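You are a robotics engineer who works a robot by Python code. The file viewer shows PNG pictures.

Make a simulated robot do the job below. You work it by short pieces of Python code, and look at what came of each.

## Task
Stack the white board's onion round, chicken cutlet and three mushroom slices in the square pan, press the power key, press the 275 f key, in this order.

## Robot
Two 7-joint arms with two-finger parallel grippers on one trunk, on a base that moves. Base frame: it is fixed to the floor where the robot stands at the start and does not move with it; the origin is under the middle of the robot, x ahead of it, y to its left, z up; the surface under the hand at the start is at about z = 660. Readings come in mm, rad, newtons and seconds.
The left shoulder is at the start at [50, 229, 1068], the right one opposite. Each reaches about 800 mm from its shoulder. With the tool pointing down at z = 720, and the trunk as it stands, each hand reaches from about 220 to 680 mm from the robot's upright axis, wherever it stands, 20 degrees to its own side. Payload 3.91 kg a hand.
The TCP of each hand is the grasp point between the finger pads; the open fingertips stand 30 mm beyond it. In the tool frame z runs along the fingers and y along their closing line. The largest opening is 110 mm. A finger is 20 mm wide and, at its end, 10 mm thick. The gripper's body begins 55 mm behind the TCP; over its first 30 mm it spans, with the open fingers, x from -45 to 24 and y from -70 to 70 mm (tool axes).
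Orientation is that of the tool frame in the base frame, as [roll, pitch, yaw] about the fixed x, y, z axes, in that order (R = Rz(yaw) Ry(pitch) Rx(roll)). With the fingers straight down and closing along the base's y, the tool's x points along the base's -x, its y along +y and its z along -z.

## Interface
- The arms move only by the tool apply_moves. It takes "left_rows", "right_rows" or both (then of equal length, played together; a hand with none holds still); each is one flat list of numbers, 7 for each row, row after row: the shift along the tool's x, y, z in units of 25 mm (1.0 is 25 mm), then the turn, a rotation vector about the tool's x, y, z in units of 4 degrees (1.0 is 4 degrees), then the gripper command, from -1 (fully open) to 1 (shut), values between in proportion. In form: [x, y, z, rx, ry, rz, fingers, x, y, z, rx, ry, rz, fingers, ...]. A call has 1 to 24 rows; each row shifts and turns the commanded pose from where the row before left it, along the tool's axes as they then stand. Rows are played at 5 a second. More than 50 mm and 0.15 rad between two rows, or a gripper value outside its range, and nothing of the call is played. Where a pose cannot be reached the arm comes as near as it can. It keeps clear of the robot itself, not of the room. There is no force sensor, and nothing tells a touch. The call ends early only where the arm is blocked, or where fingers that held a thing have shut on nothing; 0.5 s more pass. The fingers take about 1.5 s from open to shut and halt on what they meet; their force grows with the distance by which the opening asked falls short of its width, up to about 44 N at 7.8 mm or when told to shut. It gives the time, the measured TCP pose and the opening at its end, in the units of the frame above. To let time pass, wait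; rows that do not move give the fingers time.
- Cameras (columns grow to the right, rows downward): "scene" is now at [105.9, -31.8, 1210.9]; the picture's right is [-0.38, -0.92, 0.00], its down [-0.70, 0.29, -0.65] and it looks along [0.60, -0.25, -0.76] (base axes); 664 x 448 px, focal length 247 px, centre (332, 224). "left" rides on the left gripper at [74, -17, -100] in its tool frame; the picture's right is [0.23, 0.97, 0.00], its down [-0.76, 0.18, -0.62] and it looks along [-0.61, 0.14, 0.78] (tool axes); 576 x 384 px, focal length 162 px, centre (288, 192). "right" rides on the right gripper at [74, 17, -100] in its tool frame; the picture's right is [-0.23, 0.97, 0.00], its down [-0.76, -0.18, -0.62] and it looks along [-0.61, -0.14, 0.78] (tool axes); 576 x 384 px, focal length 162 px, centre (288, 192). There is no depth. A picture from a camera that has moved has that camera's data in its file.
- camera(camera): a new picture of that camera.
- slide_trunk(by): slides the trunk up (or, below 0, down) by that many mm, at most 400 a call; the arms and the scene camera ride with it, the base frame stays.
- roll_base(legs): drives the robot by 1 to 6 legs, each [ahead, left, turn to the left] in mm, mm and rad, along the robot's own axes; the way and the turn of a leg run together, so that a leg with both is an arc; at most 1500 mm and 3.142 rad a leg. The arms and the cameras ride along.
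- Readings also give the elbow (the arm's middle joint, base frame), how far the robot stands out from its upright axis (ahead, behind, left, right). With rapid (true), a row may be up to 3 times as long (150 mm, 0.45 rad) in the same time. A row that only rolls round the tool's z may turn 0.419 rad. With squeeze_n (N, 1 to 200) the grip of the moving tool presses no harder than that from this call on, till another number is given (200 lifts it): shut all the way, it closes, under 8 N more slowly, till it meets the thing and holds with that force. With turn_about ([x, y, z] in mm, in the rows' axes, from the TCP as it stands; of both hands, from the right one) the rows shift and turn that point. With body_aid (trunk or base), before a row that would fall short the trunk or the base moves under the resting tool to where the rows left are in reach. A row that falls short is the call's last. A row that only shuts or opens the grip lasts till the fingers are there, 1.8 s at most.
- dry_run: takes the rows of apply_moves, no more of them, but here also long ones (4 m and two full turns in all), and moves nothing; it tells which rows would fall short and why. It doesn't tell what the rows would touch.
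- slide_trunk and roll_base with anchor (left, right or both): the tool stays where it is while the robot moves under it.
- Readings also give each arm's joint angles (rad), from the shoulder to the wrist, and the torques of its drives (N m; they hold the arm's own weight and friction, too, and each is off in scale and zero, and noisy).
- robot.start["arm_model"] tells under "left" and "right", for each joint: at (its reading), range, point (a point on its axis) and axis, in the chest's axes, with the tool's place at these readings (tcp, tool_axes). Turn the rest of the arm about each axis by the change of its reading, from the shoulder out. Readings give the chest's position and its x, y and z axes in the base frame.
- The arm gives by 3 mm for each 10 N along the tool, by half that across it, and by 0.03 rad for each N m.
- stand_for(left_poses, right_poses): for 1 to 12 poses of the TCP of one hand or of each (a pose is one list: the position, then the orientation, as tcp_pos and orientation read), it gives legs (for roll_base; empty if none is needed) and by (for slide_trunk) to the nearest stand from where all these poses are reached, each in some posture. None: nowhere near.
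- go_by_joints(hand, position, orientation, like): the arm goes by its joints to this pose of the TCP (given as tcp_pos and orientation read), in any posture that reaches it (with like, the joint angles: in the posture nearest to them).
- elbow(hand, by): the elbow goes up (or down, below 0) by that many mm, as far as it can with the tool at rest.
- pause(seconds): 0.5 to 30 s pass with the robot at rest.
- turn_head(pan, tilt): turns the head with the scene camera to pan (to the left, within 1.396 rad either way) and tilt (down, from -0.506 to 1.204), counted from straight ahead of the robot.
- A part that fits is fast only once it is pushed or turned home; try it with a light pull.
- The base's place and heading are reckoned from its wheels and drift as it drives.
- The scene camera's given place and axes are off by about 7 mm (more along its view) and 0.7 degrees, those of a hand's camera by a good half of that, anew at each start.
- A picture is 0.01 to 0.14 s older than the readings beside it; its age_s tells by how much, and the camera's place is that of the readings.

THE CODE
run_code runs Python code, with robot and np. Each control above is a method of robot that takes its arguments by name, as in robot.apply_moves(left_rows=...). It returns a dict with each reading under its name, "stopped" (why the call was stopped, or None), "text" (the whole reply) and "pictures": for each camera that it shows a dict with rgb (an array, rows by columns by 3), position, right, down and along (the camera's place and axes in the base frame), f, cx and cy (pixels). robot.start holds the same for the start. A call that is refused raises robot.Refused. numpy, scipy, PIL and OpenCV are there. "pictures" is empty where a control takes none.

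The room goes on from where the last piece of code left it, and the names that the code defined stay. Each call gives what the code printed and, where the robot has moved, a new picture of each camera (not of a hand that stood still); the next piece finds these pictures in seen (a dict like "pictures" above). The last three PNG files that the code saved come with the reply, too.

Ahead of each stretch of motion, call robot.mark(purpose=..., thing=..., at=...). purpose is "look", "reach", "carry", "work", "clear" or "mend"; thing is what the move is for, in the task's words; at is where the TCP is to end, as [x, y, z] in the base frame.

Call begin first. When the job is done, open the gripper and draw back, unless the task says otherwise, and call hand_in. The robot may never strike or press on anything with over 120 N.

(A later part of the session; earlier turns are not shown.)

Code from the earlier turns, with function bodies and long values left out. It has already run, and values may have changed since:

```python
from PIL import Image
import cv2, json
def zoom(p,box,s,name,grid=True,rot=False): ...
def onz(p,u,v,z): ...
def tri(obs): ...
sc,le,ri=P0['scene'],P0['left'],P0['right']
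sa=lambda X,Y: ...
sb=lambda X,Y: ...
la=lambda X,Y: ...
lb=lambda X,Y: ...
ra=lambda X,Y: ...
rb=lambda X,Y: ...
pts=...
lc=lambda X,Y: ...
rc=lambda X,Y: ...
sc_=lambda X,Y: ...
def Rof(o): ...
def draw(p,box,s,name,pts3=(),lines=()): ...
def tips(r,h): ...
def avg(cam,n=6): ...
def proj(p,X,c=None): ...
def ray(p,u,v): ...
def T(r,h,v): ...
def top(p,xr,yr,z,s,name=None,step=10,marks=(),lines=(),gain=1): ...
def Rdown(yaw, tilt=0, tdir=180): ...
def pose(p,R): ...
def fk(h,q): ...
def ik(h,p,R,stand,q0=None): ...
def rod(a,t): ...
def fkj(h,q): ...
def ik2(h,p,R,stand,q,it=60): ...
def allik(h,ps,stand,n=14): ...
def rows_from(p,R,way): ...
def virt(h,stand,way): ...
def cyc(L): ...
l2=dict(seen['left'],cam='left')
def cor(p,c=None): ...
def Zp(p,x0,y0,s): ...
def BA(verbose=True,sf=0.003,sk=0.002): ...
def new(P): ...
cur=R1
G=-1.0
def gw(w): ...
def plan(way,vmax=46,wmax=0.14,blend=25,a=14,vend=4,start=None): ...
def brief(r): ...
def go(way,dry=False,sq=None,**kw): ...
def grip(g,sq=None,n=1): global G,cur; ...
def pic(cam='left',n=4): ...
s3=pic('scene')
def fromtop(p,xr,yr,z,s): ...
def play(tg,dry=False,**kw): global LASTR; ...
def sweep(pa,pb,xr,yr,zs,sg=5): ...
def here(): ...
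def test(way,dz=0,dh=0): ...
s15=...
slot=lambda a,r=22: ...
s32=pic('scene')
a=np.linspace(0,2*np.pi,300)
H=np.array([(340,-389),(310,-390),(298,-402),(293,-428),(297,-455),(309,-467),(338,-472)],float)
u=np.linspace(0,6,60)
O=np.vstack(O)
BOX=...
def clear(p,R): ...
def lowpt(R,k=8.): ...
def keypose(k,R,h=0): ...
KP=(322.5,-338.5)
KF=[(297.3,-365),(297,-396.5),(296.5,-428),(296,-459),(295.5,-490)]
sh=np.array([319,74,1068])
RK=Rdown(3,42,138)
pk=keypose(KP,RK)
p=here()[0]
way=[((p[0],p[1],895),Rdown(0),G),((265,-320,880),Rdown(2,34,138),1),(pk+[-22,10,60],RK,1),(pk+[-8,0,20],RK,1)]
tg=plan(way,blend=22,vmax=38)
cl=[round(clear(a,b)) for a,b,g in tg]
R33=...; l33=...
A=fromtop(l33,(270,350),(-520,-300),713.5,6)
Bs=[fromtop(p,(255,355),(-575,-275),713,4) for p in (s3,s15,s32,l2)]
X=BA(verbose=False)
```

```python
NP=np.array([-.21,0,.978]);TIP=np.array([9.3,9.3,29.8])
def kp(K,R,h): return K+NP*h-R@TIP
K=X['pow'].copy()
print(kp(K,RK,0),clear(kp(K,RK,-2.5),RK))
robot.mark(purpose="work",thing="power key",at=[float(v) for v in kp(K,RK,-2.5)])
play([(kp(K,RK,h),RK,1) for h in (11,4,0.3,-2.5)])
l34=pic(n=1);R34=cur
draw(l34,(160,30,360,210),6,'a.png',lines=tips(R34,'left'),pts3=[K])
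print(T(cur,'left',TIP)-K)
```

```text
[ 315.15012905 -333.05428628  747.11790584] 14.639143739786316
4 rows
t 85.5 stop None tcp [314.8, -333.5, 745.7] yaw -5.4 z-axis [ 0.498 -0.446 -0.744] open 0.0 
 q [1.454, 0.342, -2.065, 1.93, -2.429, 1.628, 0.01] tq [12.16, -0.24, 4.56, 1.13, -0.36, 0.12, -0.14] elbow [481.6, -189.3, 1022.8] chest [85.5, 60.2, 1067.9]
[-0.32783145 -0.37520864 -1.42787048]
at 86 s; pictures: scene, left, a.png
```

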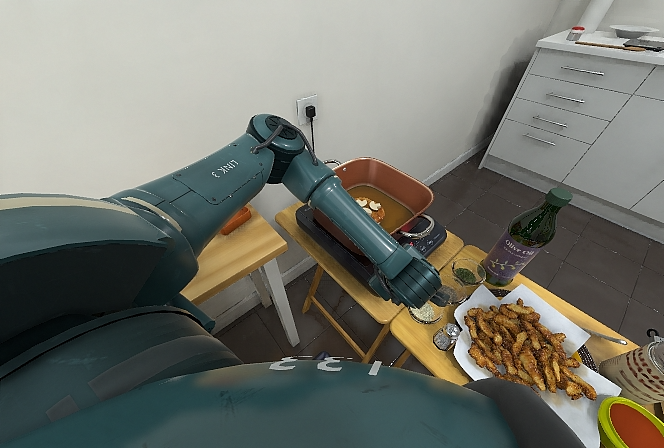

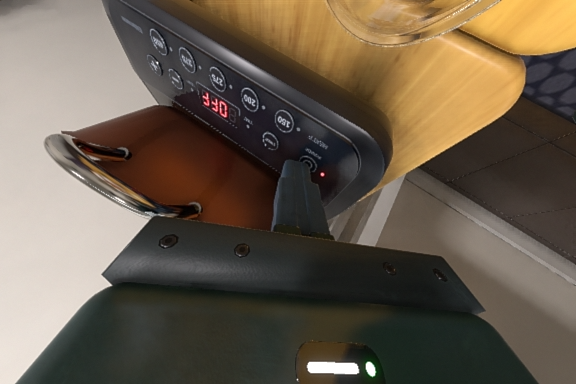

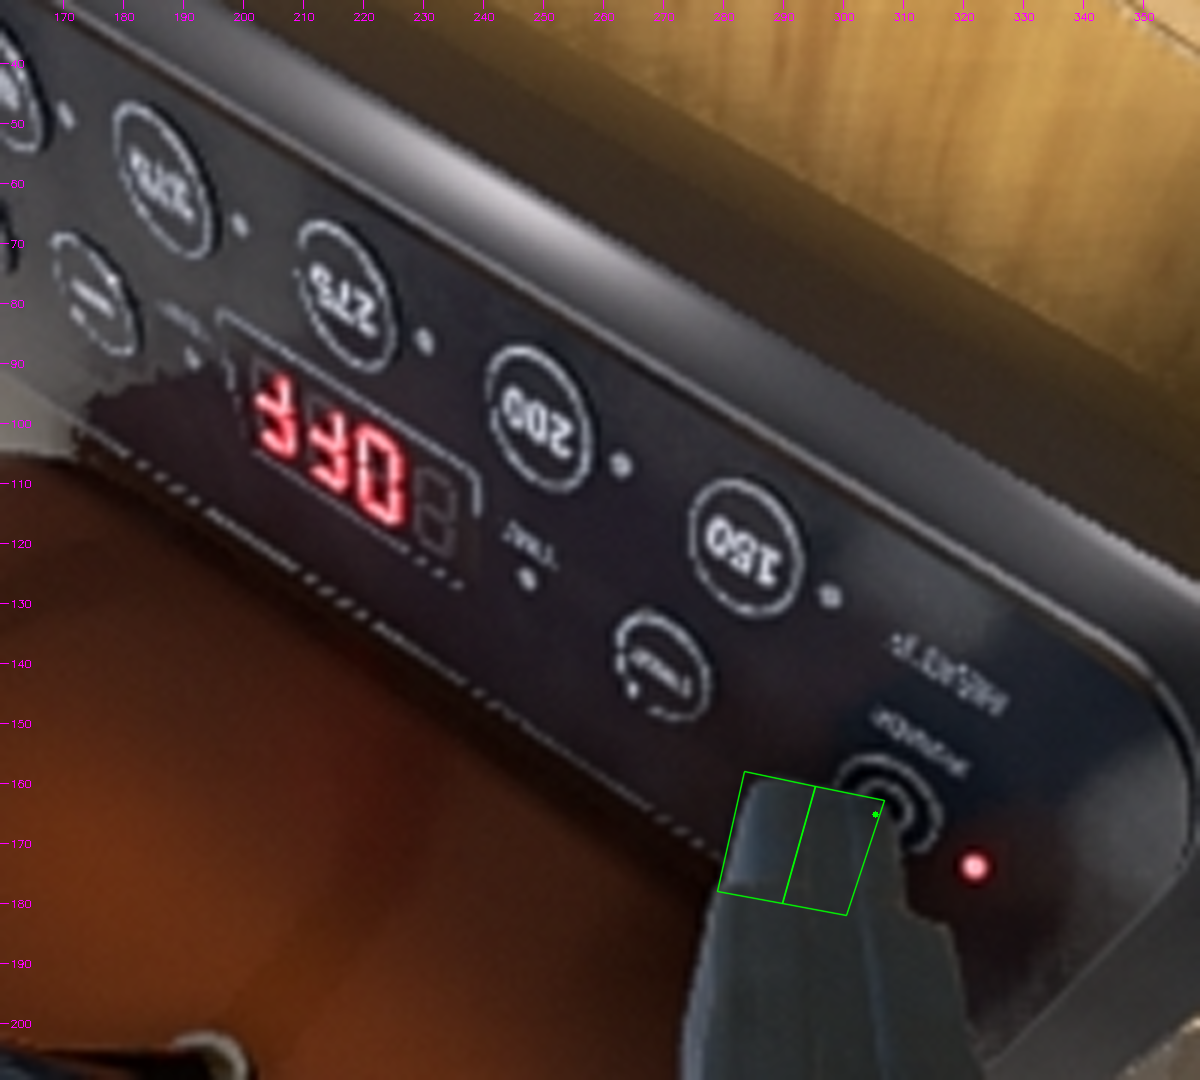

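```python
print(tri([(l33,327.5,165.1),(l34,322.4,174.4)]),X['led'])
def nudge(v,n=1):
    global cur
    R=Rof(cur['left_orientation']);cur=robot.apply_moves(left_rows=[float(x) for x in [*(R.T@np.array(v)/25/n),0,0,0,G]]*n);brief(cur)
nudge(-3*NP)
l35=pic(n=1);R35=cur
draw(l35,(160,30,360,210),6,'a.png',pts3=[K])
print(T(cur,'left',TIP)-K)
```

```text
(array([ 334.2, -325. ,  707. ]), [array([0.4, 0.2]), array([-0.5, -0.2])]) [ 323.09072641 -324.84293461  715.42589045]
t 86.0 stop None tcp [314.7, -333.3, 745.5] yaw -5.5 z-axis [ 0.502 -0.45  -0.739] open 0.0 
 q [1.452, 0.339, -2.068, 1.929, -2.436, 1.634, 0.014] tq [8.43, -0.31, 3.33, 0.98, -0.05, -0.84, 0.02] elbow [481.4, -189.3, 1022.7] chest [86.0, 61.0, 1067.6]
[-0.26431778 -0.33213817 -1.5527994 ]
at 86 s; pictures: scene, a.png
```

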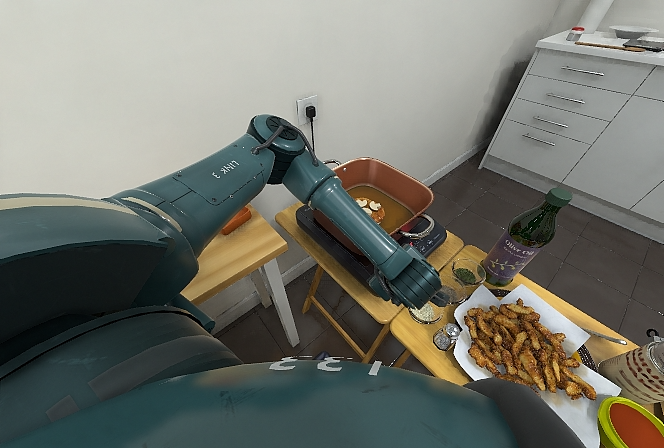

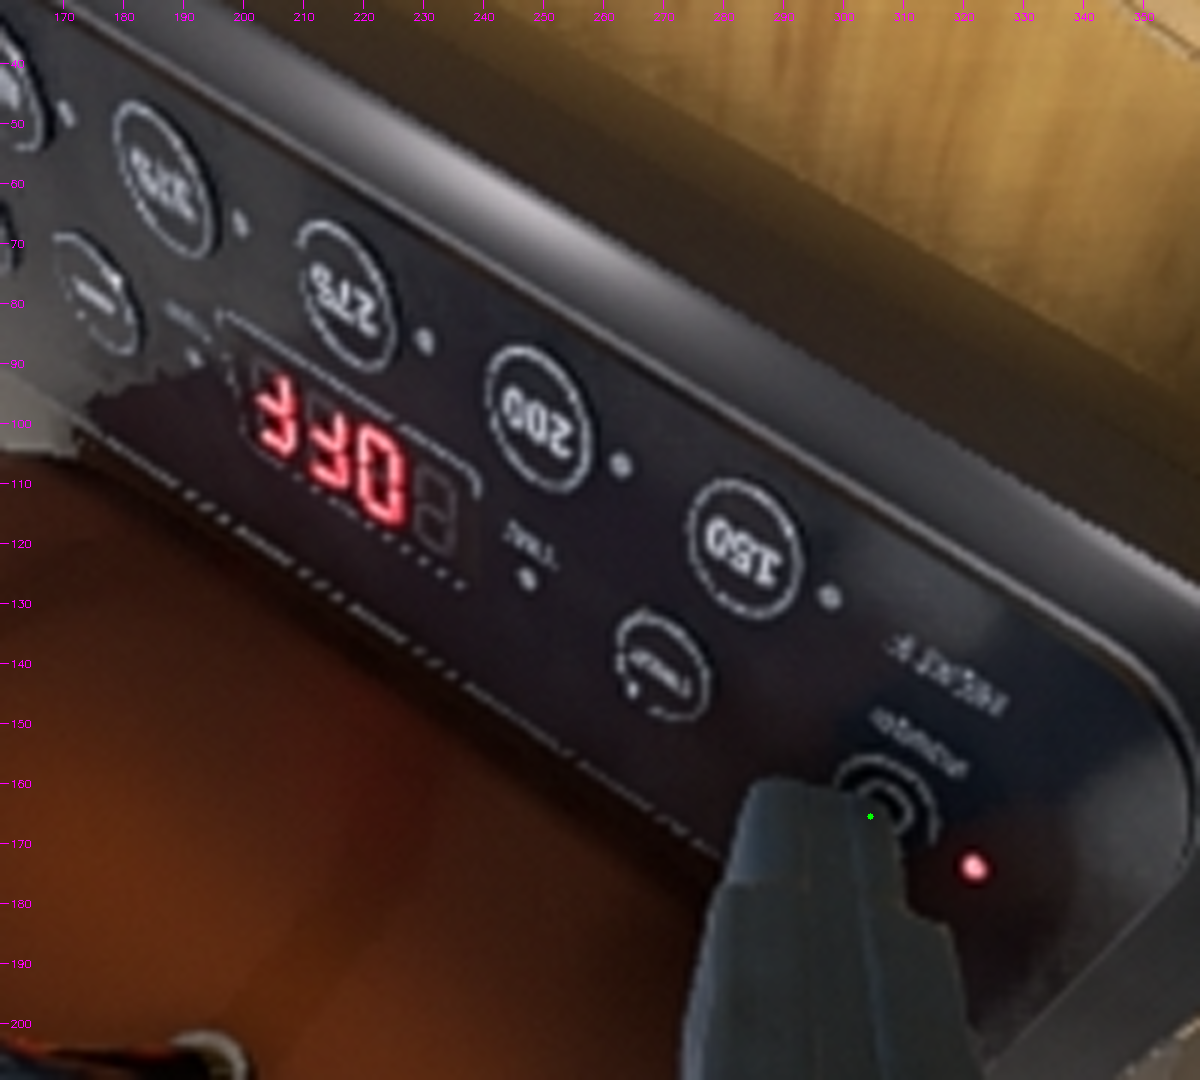

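```python
def force(Ra,Rb,pt):
    e,B,P,J=fkj('left',Rb['left_joint angles']);C=np.array(Rb['chest axes']).T
    Ax=J[3:].T/300;Jv=np.cross(Ax,e+B@pt-P);dt=np.array(Rb['left_joint torques'])-Ra['left_joint torques']
    w=np.array([1,1,1,1,4,4,6.]);F=np.linalg.lstsq(Jv/1000*w[:,None],-dt*w,rcond=None)[0]
    return (C@F).round(1),(Jv@F/1000+dt).round(2)
print(force(R33,R35,TIP),force(R34,R35,TIP))
robot.mark(purpose="clear",thing="power key",at=[float(v) for v in kp(K,RK,12)+[-4,0,0]])
nudge(16*NP+[-4,0,0],2)
import time
ims=[]
for i in range(6):
    r=robot.camera(camera='left');p=r['pictures']['left'];print(r.get('time'),end=' ')
    ims.append(cv2.resize(p['rgb'][55:185,190:345][::-1,::-1],None,fx=3,fy=3,interpolation=cv2.INTER_CUBIC));time.sleep(.2)
l36=dict(p,cam='left')
Image.fromarray(np.vstack([np.hstack(ims[:3]),np.hstack(ims[3:])])).save('a.png')
```

```text
(array([ 1.2,  2.4, 10.5]), array([-0.55, -0.64, -0.45,  0.12, -0.1 ,  0.1 ,  0.11])) (array([0.5, 2.2, 8.9]), array([-0.89,  0.07,  0.27,  0.31, -0.1 ,  0.09,  0.13]))
t 86.8 stop None tcp [308.5, -332.3, 756.4] yaw -5.5 z-axis [ 0.498 -0.446 -0.744] open 0.0 
 q [1.468, 0.326, -2.044, 1.943, -2.405, 1.656, 0.01] tq [12.91, 0.01, 5.12, 0.11, -0.46, 0.48, -0.05] elbow [479.6, -193.6, 1025.2] chest [84.7, 59.1, 1068.2]
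None None None None None None
at 87 s; pictures: scene, left, a.png
```

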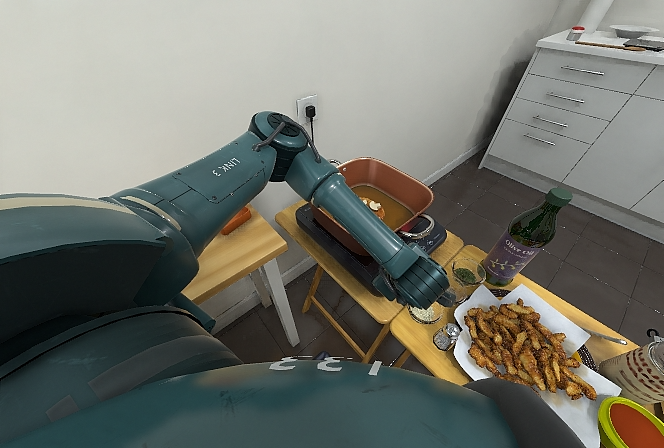

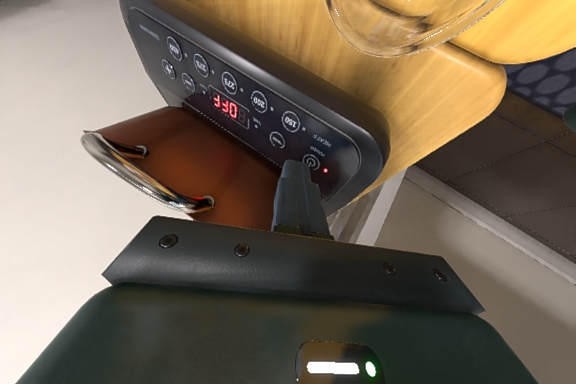

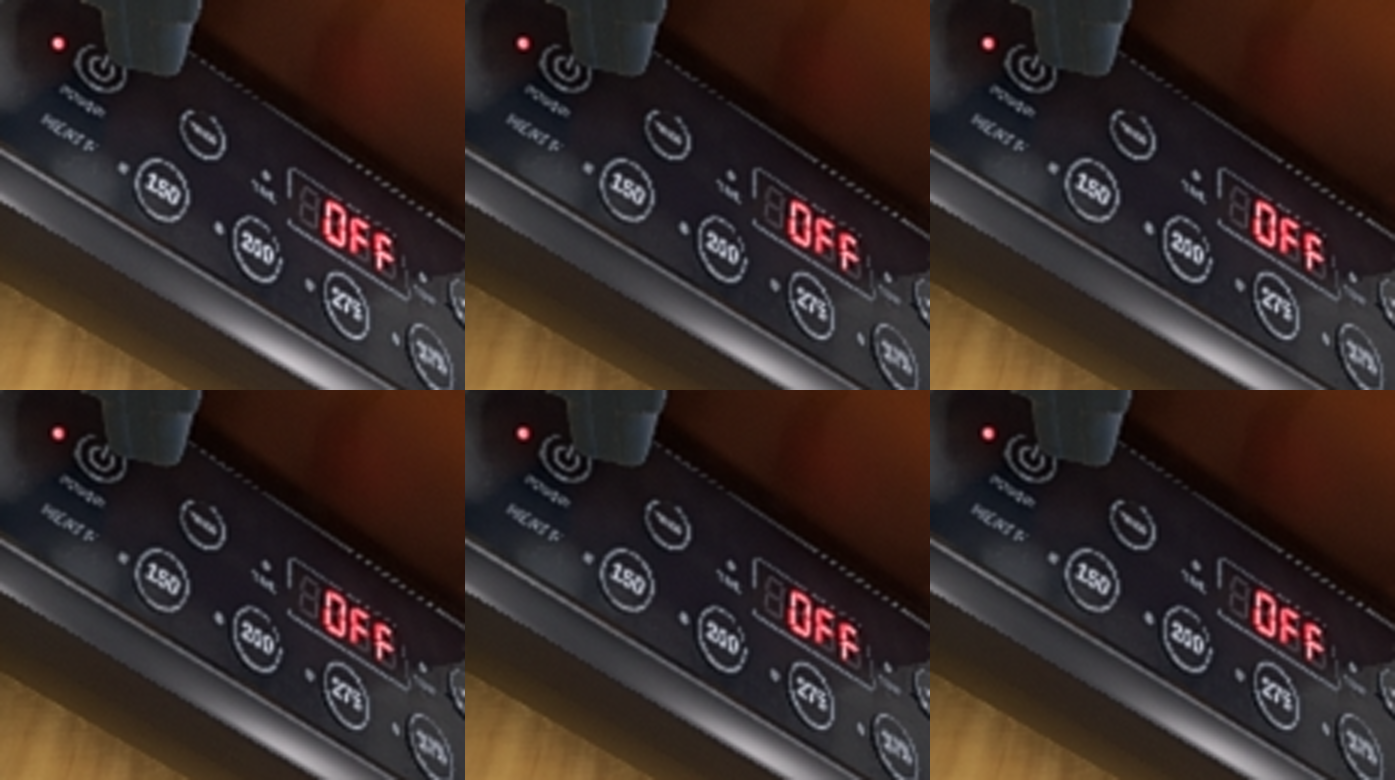

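```python
l36=pic(n=8);R36=cur
UP=np.array([.978,0,.21]);
def panel(p,ar,yr,s,h=0):
    a=ar[1]-(np.arange(int((ar[1]-ar[0])*s))+.5)/s;y=yr[1]-(np.arange(int((yr[1]-yr[0])*s))+.5)/s
    Gd=K+NP*h+a[:,None,None]*UP+y[None,:,None]*np.array([0,1.,0])
    uv=(proj(p,Gd)-.5).astype(np.float32);return cv2.remap(p['rgb'],uv[...,0],uv[...,1],cv2.INTER_CUBIC)
ar,yr,s=(-42,16),(-75,25),7
ref=panel(l36,ar,yr,s);g=lambda im:cv2.cvtColor(im,cv2.COLOR_RGB2GRAY).astype(np.float32)
mask=np.ones(ref.shape[:2],np.uint8);mask[:int(27*s),int(14*s):int(53*s)]=0
out=[]
for p in (l33,l34,l35,l36):
    im=panel(p,ar,yr,s);Wm=np.eye(2,3,dtype=np.float32)
    _,Wm=cv2.findTransformECC(g(ref),g(im),Wm,cv2.MOTION_AFFINE,(3,100,1e-6),mask,15)
    im=cv2.warpAffine(im,Wm,im.shape[1::-1],flags=cv2.INTER_CUBIC+cv2.WARP_INVERSE_MAP);im=np.clip(im*1.4,0,255).astype(np.uint8)
    for a in (0,-8): cv2.line(im,(60,int((16-a)*s)),(300,int((16-a)*s)),(0,255,0),1)
    out.append(im)
Image.fromarray(np.vstack([np.hstack(out[:2]),np.hstack(out[:1:-1])])).save('a.png')
```

```text
at 87 s; pictures: a.png
```

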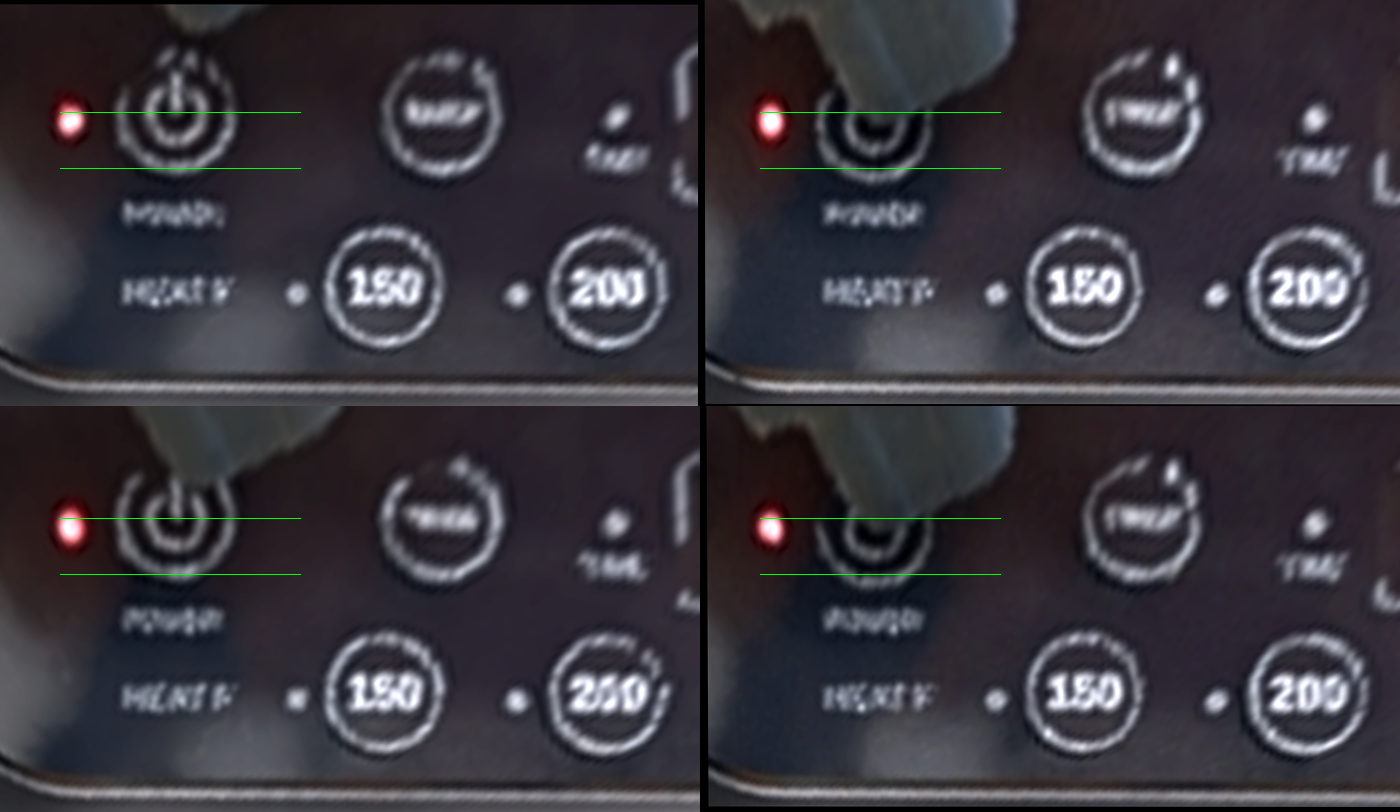

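```python
O[O[:,2]>790,2]+=1.5
K2=X['k275'].copy();res=[]
for yaw in range(0,61,10):
  for tilt in (42,46,50,54):
    for td in (150,157,165,172,180):
        R=Rdown(yaw,tilt,td);sl=np.degrees(np.arcsin(-(NP@R)[:2]));p=kp(K2,R,-2)
        if sl.min()>14: res.append((round(clear(p,R),1),yaw,tilt,td,sl.round().tolist(),round(np.linalg.norm(p-R[:,2]*190-sh)),(p+R@[80,-18,-108]).round().tolist()))
for r_ in sorted(res,reverse=True)[:12]: print(r_)
A=Zp(s32,380,180,5)
for z in(690,700,710): print(z,[onz(*A(*q),z).round().tolist() for q in[(225,635),(345,545),(443,460),(515,523)]])
Image.fromarray(np.vstack([np.hstack([top(p,(110,260),(-560,-280),z,1.8,None,20) for p in (s32,l2,ri)]) for z in(690,700,710)])).save('a.png')
```

```text
(np.float64(12.8), 20, 50, 172, [32.0, 18.0], 561, [155.0, -471.0, 760.0])
(np.float64(12.5), 10, 50, 165, [33.0, 18.0], 544, [150.0, -450.0, 757.0])
(np.float64(12.3), 30, 50, 180, [32.0, 18.0], 580, [163.0, -492.0, 761.0])
(np.float64(12.2), 0, 50, 157, [33.0, 19.0], 523, [149.0, -427.0, 756.0])
(np.float64(10.4), 30, 50, 172, [28.0, 24.0], 559, [160.0, -480.0, 768.0])
(np.float64(10.4), 20, 50, 165, [28.0, 24.0], 541, [154.0, -460.0, 765.0])
(np.float64(10.2), 40, 50, 180, [28.0, 23.0], 578, [170.0, -500.0, 770.0])
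(np.float64(10.1), 10, 50, 157, [29.0, 24.0], 521, [151.0, -438.0, 764.0])
(np.float64(10.0), 20, 54, 165, [31.0, 25.0], 547, [151.0, -459.0, 756.0])
(np.float64(9.9), 10, 54, 150, [27.0, 31.0], 505, [150.0, -424.0, 761.0])
(np.float64(9.8), 0, 50, 150, [30.0, 24.0], 504, [151.0, -416.0, 761.0])
(np.float64(9.7), 40, 50, 172, [23.0, 28.0], 556, [167.0, -486.0, 777.0])
690 [[207.0, -346.0, 690.0], [194.0, -426.0, 690.0], [186.0, -505.0, 690.0], [146.0, -497.0, 690.0]]
700 [[206.0, -340.0, 700.0], [193.0, -419.0, 700.0], [185.0, -496.0, 700.0], [146.0, -488.0, 700.0]]
710 [[205.0, -334.0, 710.0], [193.0, -411.0, 710.0], [185.0, -487.0, 710.0], [146.0, -479.0, 710.0]]
at 87 s; pictures: a.png
```

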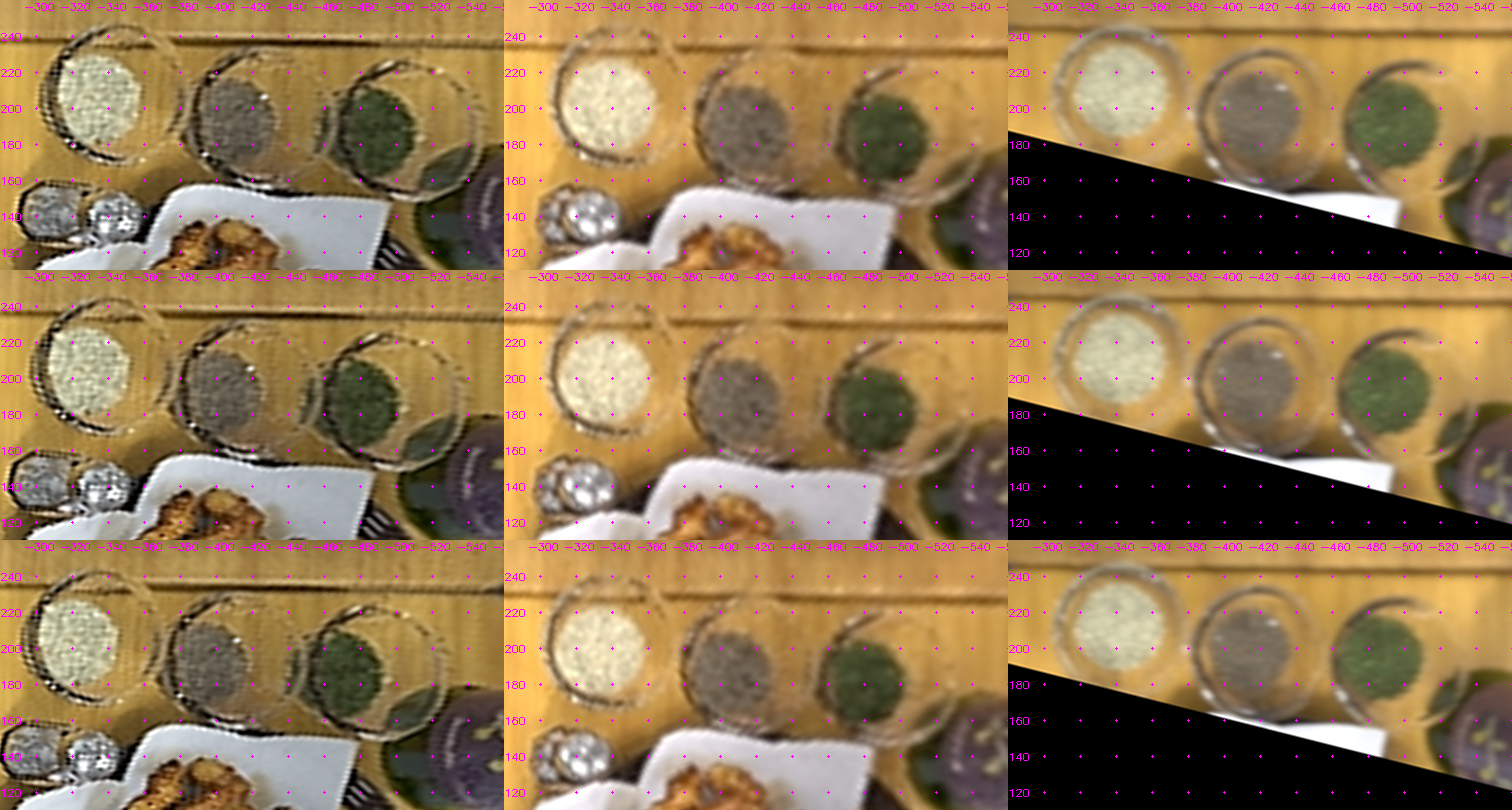

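```python
O[(O[:,2]==700)&(O[:,3]==10)&(O[:,0]>130),2]=685
RK2=Rdown(20,52.5,168);pk2=kp(K2,RK2,0);print(pk2,clear(kp(K2,RK2,-2),RK2))
p=here()[0]
tg=plan([(p+[-40,-15,12],Rdown(8,47,148),1),(pk2+[-22,15,24],RK2,1),(pk2+[-9,0,15],RK2,1)],vmax=30,wmax=.11,blend=14)
cl=[round(clear(a,b)) for a,b,g in tg];print(cl,[round(float((a+b@TIP-K)@NP)) for a,b,g in tg])
robot.mark(purpose="reach",thing="275 f key",at=[float(v) for v in pk2])
if min(cl)>14 and play(tg):
    l37=pic(n=8);s37=pic('scene');R37=cur
    Image.fromarray(np.clip(panel(l37,(-45,20),(-175,-10),7)*1.3,0,255).astype(np.uint8)).save('b.png')
    draw(l37,(240,110,370,210),9,'a.png',lines=tips(R37,'left'),pts3=[K2])
```

```text
[ 282.2721867  -433.04874004  739.43432707] 15.33216415221742
[27, 38, 35, 30, 30, 30, 31] [15, 25, 30, 29, 27, 21, 17]
7 rows
t 88.7 stop None tcp [270.4, -432.1, 756.1] yaw 9.0 z-axis [ 0.777 -0.162 -0.608] open 0.0 
 q [1.393, -0.162, -2.04, 1.044, -2.138, 1.784, -0.169] tq [14.39, -1.0, 4.28, -1.04, -0.61, 0.6, -0.04] elbow [333.2, -229.8, 1002.3] chest [84.7, 59.1, 1068.7]
at 89 s; pictures: scene, left, b.png, a.png
```

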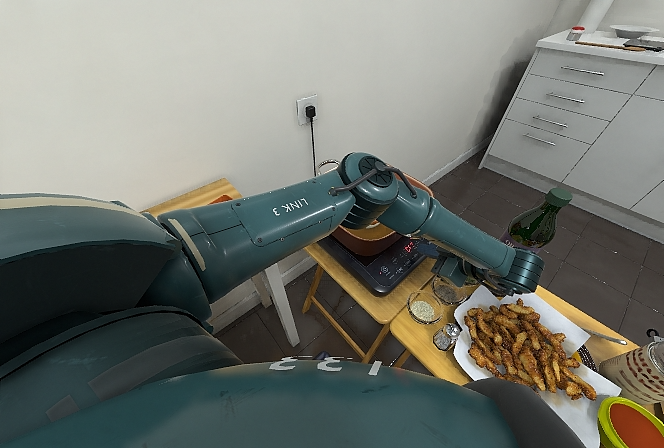

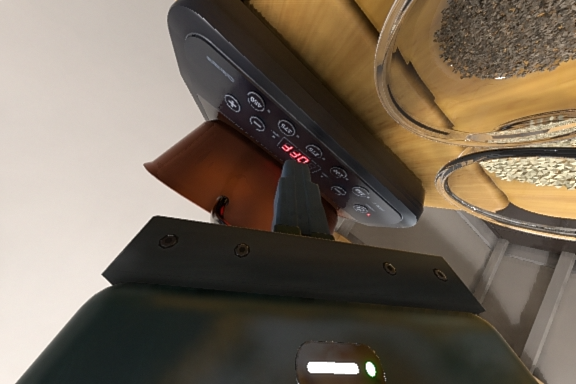

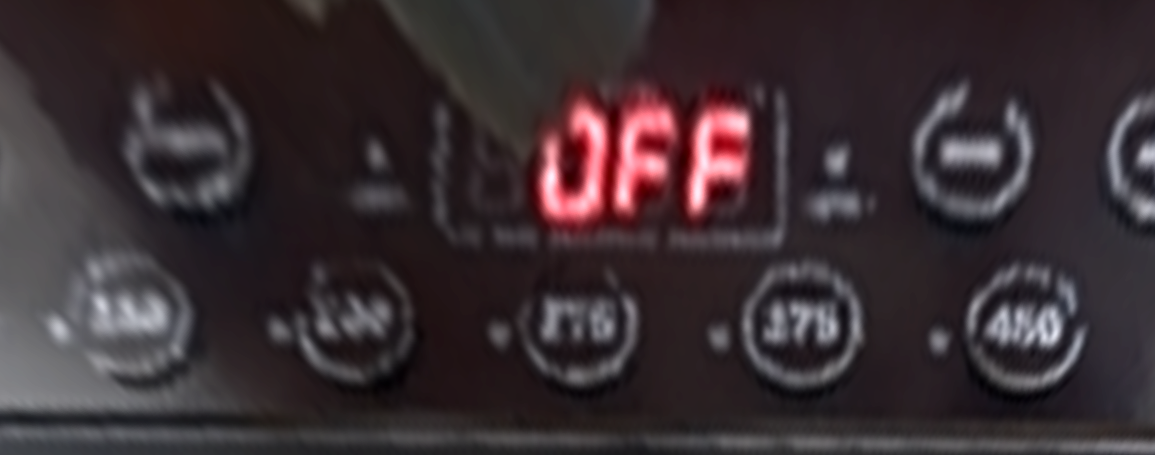

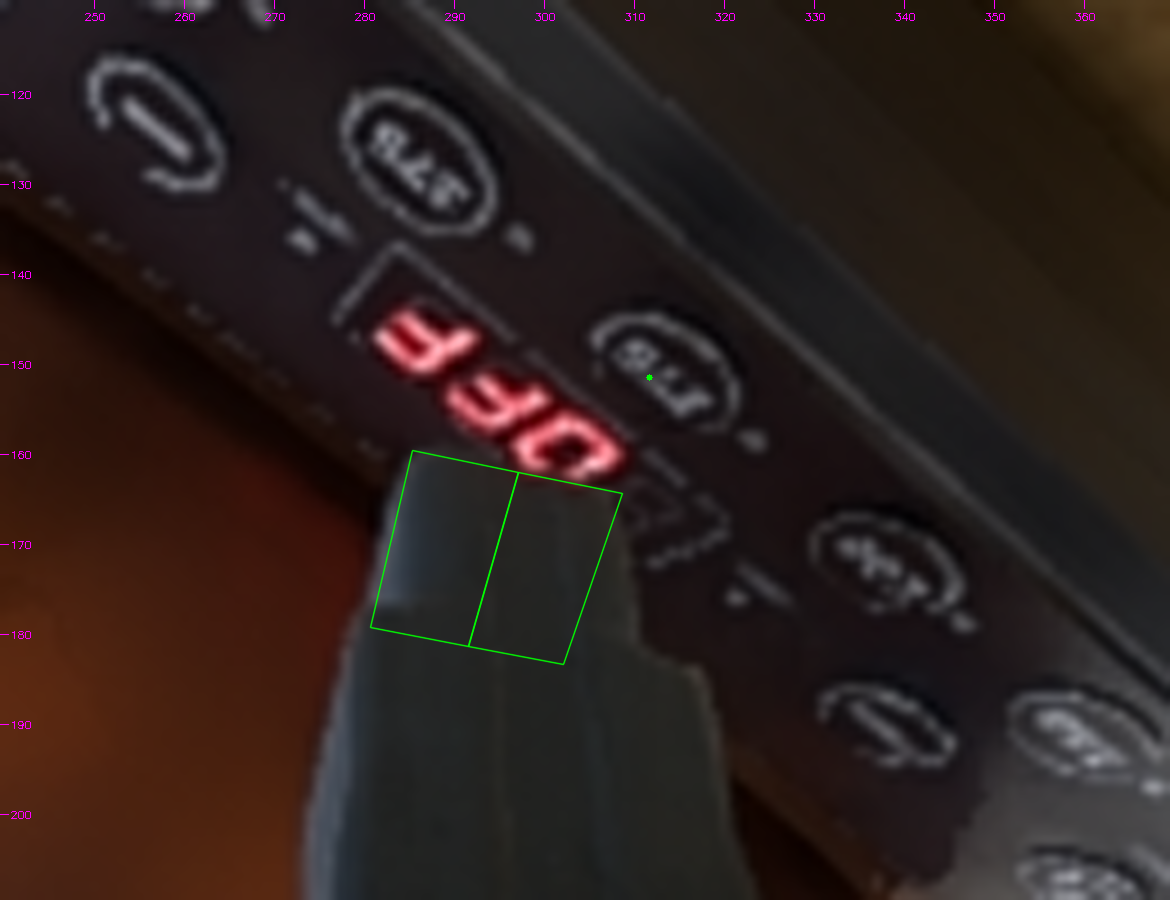

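```python
K2=np.array([297.5,-432.2,710.8])
robot.mark(purpose="work",thing="275 f key",at=[float(v) for v in kp(K2,RK2,-1.5)])
play([(kp(K2,RK2,h),RK2,1) for h in (10,3.5,-1,-4)])
l38=pic(n=6);s38=pic('scene');R38=cur
print(T(cur,'left',TIP)-K2,force(R37,R38,TIP))
def cmp(ps,ar,yr,s,mk,la):
    ref=panel(ps[0],ar,yr,s);mask=np.ones(ref.shape[:2],np.uint8);mask[mk]=0;out=[]
    for p in ps:
        im=panel(p,ar,yr,s);Wm=np.eye(2,3,dtype=np.float32)
        try: _,Wm=cv2.findTransformECC(g(ref),g(im),Wm,cv2.MOTION_AFFINE,(3,100,1e-6),mask,15)
        except Exception as e: print('no ecc')
        im=np.clip(cv2.warpAffine(im,Wm,im.shape[1::-1],flags=cv2.INTER_CUBIC+cv2.WARP_INVERSE_MAP)*1.5,0,255).astype(np.uint8)
        for a in la: cv2.line(im,(0,int((ar[1]-a)*s)),(2000,int((ar[1]-a)*s)),(0,255,0),1)
        out.append(im)
    Image.fromarray(np.vstack(out)).save('a.png')
g=lambda im:cv2.cvtColor(im,cv2.COLOR_RGB2GRAY).astype(np.float32)
cmp((l37,l38),(-45,15),(-175,-10),7,np.s_[:380,380:720],(-34.8,))
```

```text
4 rows
t 89.8 stop None tcp [283.3, -432.7, 738.5] yaw 8.8 z-axis [ 0.778 -0.168 -0.605] open 0.0 
 q [1.361, -0.15, -2.065, 1.019, -2.161, 1.744, -0.168] tq [11.04, 0.19, 3.37, -1.41, -0.06, -0.38, -0.05] elbow [337.8, -228.2, 996.7] chest [83.2, 60.6, 1068.2]
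[ 1.99406028 -1.06860005 -0.55684175] (array([-1.8,  1.4,  8.3]), array([-0.01, -0.08,  0.09, -0.36,  0.02, -0.  , -0.04]))
at 90 s; pictures: scene, left, a.png
```

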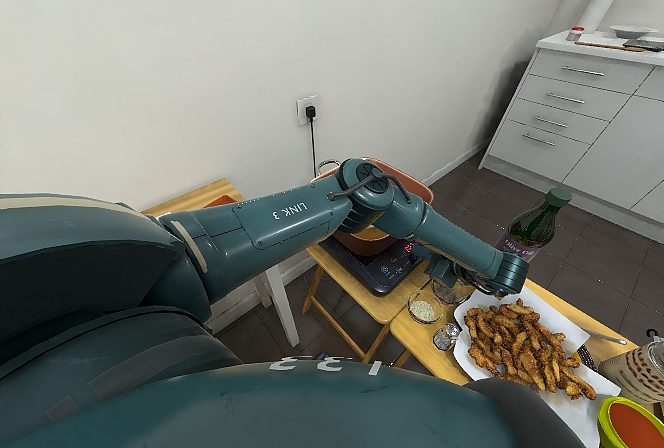

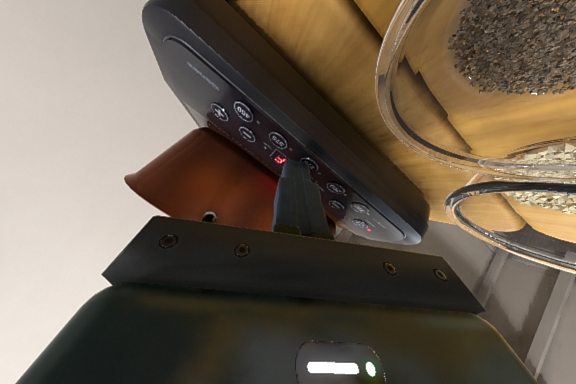

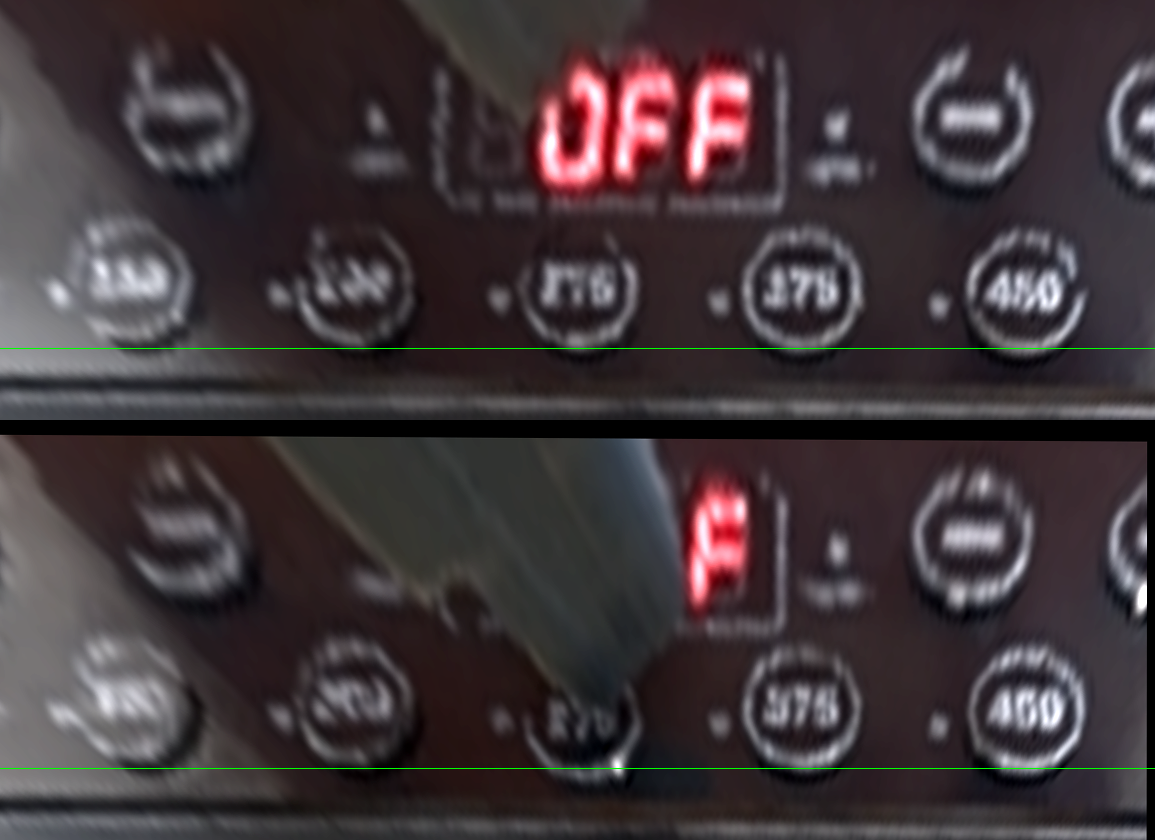

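```python
tg=plan([(kp(K2,RK2,12)+[-3,0,0],RK2,1),(pk2+[-40,12,30],RK2,1)],vmax=20,blend=5)
print([round(clear(a,b)) for a,b,g_ in tg])
robot.mark(purpose="clear",thing="275 f key",at=[float(v) for v in tg[-1][0]])
play(tg)
l39=pic(n=6);s39=pic('scene');R39=cur
cmp((l37,l39),(-45,15),(-175,25),6,np.s_[:100,500:800],())
```

```text
[24, 34, 36, 39]
4 rows
t 90.9 stop None tcp [243.1, -421.2, 765.9] yaw 8.7 z-axis [ 0.776 -0.168 -0.608] open 0.0 
 q [1.403, -0.206, -2.021, 1.07, -2.114, 1.838, -0.133] tq [14.51, -1.22, 4.18, -1.24, -0.54, 0.7, -0.09] elbow [318.2, -234.0, 1009.0] chest [85.5, 60.3, 1068.4]
at 91 s; pictures: scene, left, a.png
```

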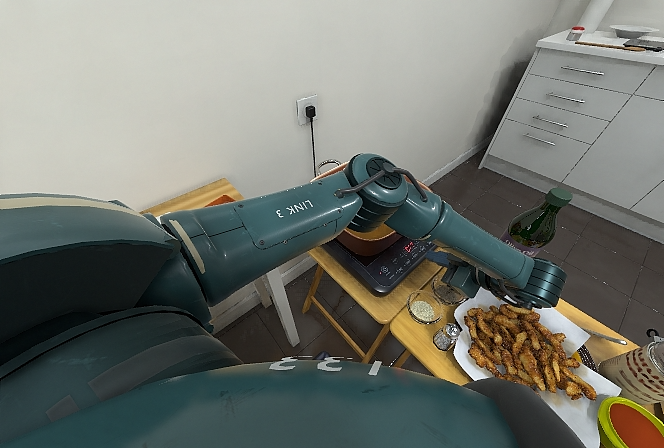

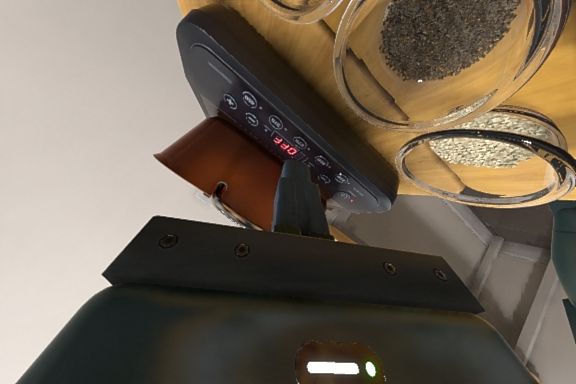

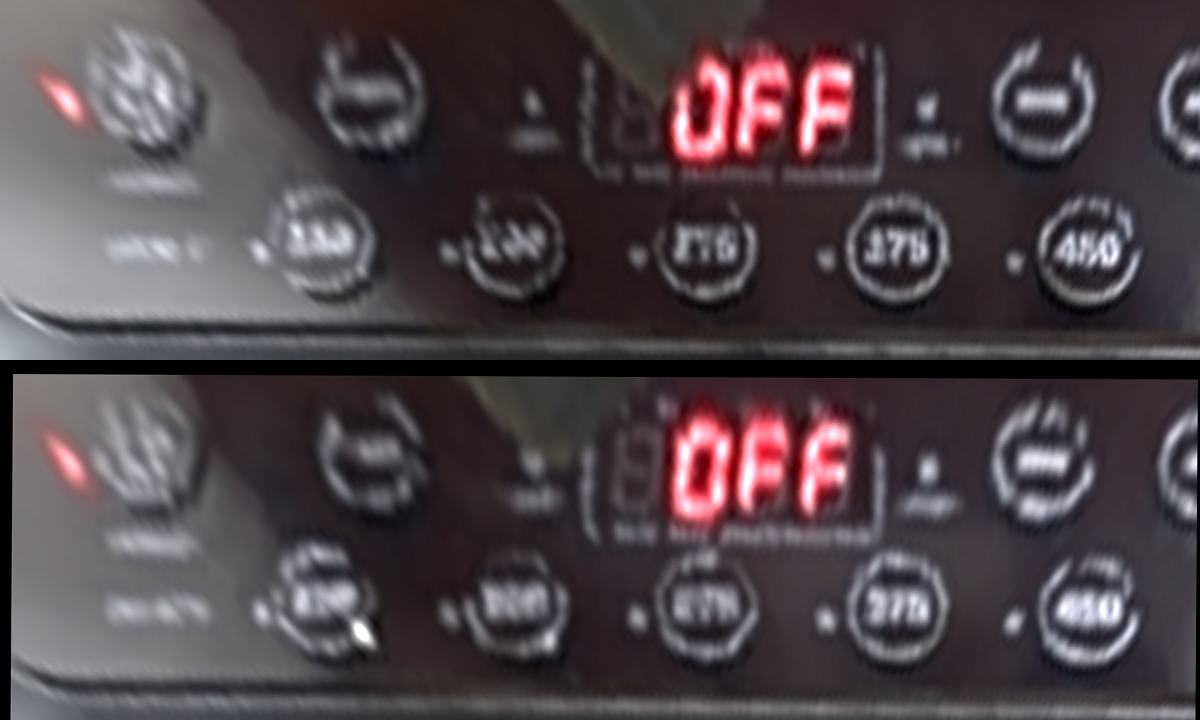

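```python
p=here()[0]
tg=plan([(p+[-12,45,85],Rdown(14,42,165),0.3),((240,-290,960),Rdown(0,10,160),-1)],vmax=36,blend=25)
cl=[round(clear(a,b)) for a,b,g_ in tg];print(cl)
robot.mark(purpose="clear",thing="275 f key",at=[240,-290,960])
if min(cl)>30: play(tg,squeeze_n=200)
l40=pic(n=6);s40=pic('scene',6)
draw(s40,(290,145,460,305),7,'a.png',pts3=[X[k] for k in('rivL','rivR')])
```

```text
[36, 27, 27, 45, 69, 93, 117, 136, 146, 151]
at 91 s; pictures: a.png
```

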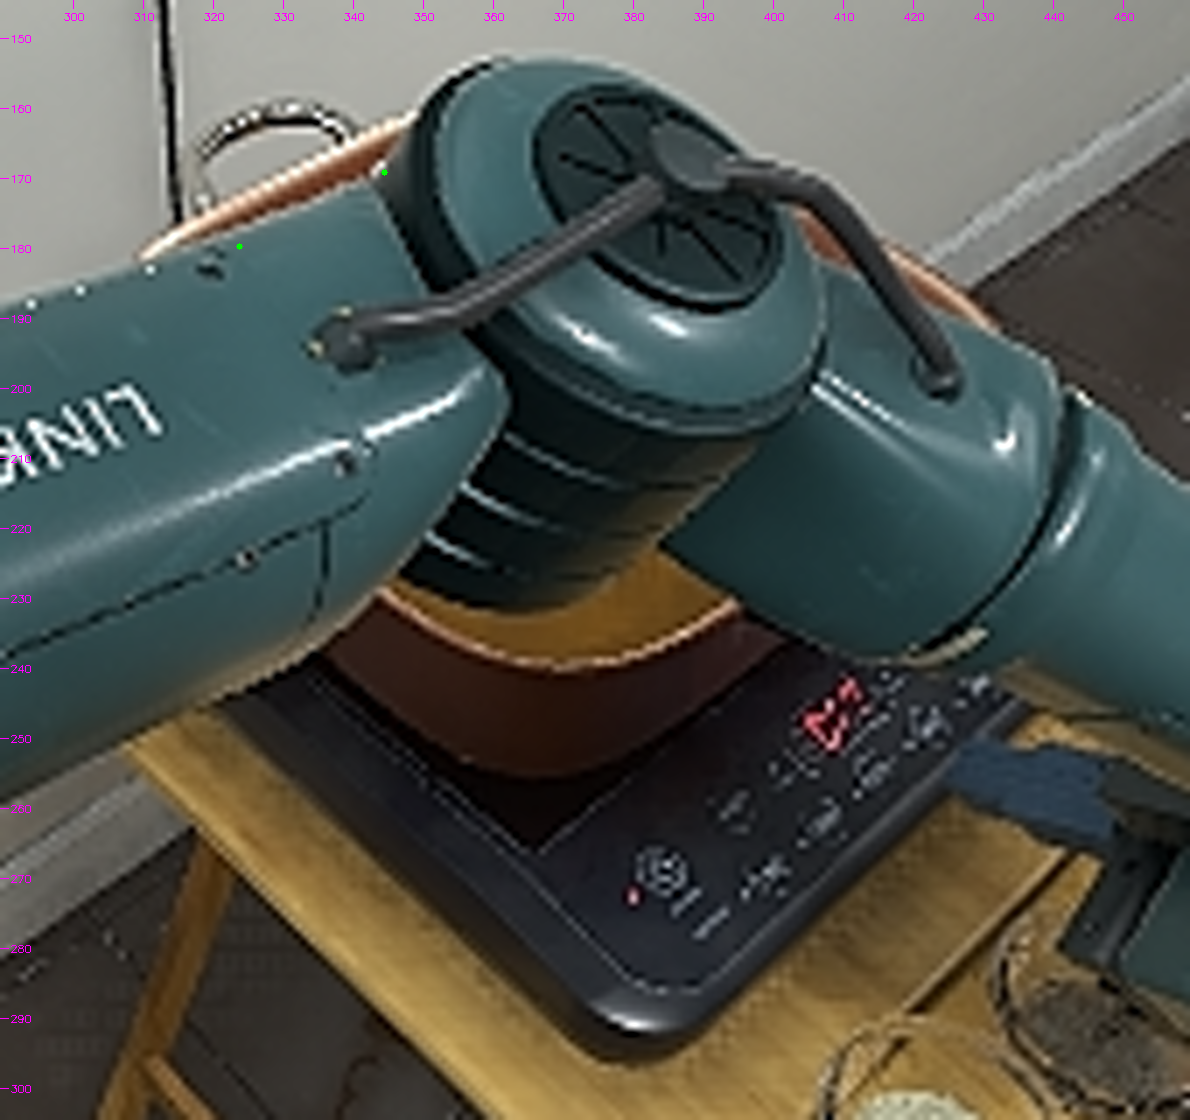

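```python
p=here()[0]
tg=plan([(p+[-24,50,85],Rdown(14,42,165),0.3),((215,-290,1020),Rdown(0,5,160),-1)],vmax=38,blend=25)
cl=[round(clear(a,b)) for a,b,g_ in tg];print(cl)
robot.mark(purpose="clear",thing="275 f key",at=[215,-290,1020])
if min(cl)>25: play(tg,squeeze_n=200)
l40=pic(n=6);s40=pic('scene',6)
draw(s40,(290,145,460,305),7,'a.png',pts3=[X[k] for k in('rivL','rivR')])
top(l40,(270,630),(-590,-270),760,2.6,'b.png',40)
```

```text
[38, 30, 34, 54, 80, 108, 139, 168, 191, 206, 213]
11 rows
t 93.5 stop None tcp [215.9, -289.7, 1019.3] yaw -0.3 z-axis [ 0.08  -0.032 -0.996] open 107.3 
 q [1.944, 0.351, -1.518, 1.843, -1.239, 1.712, -0.332] tq [11.15, 1.13, 5.17, -2.07, -0.13, 0.03, -0.1] elbow [478.4, -171.2, 1178.2] chest [85.4, 60.2, 1068.5]
at 93 s; pictures: scene, left, a.png, b.png
```

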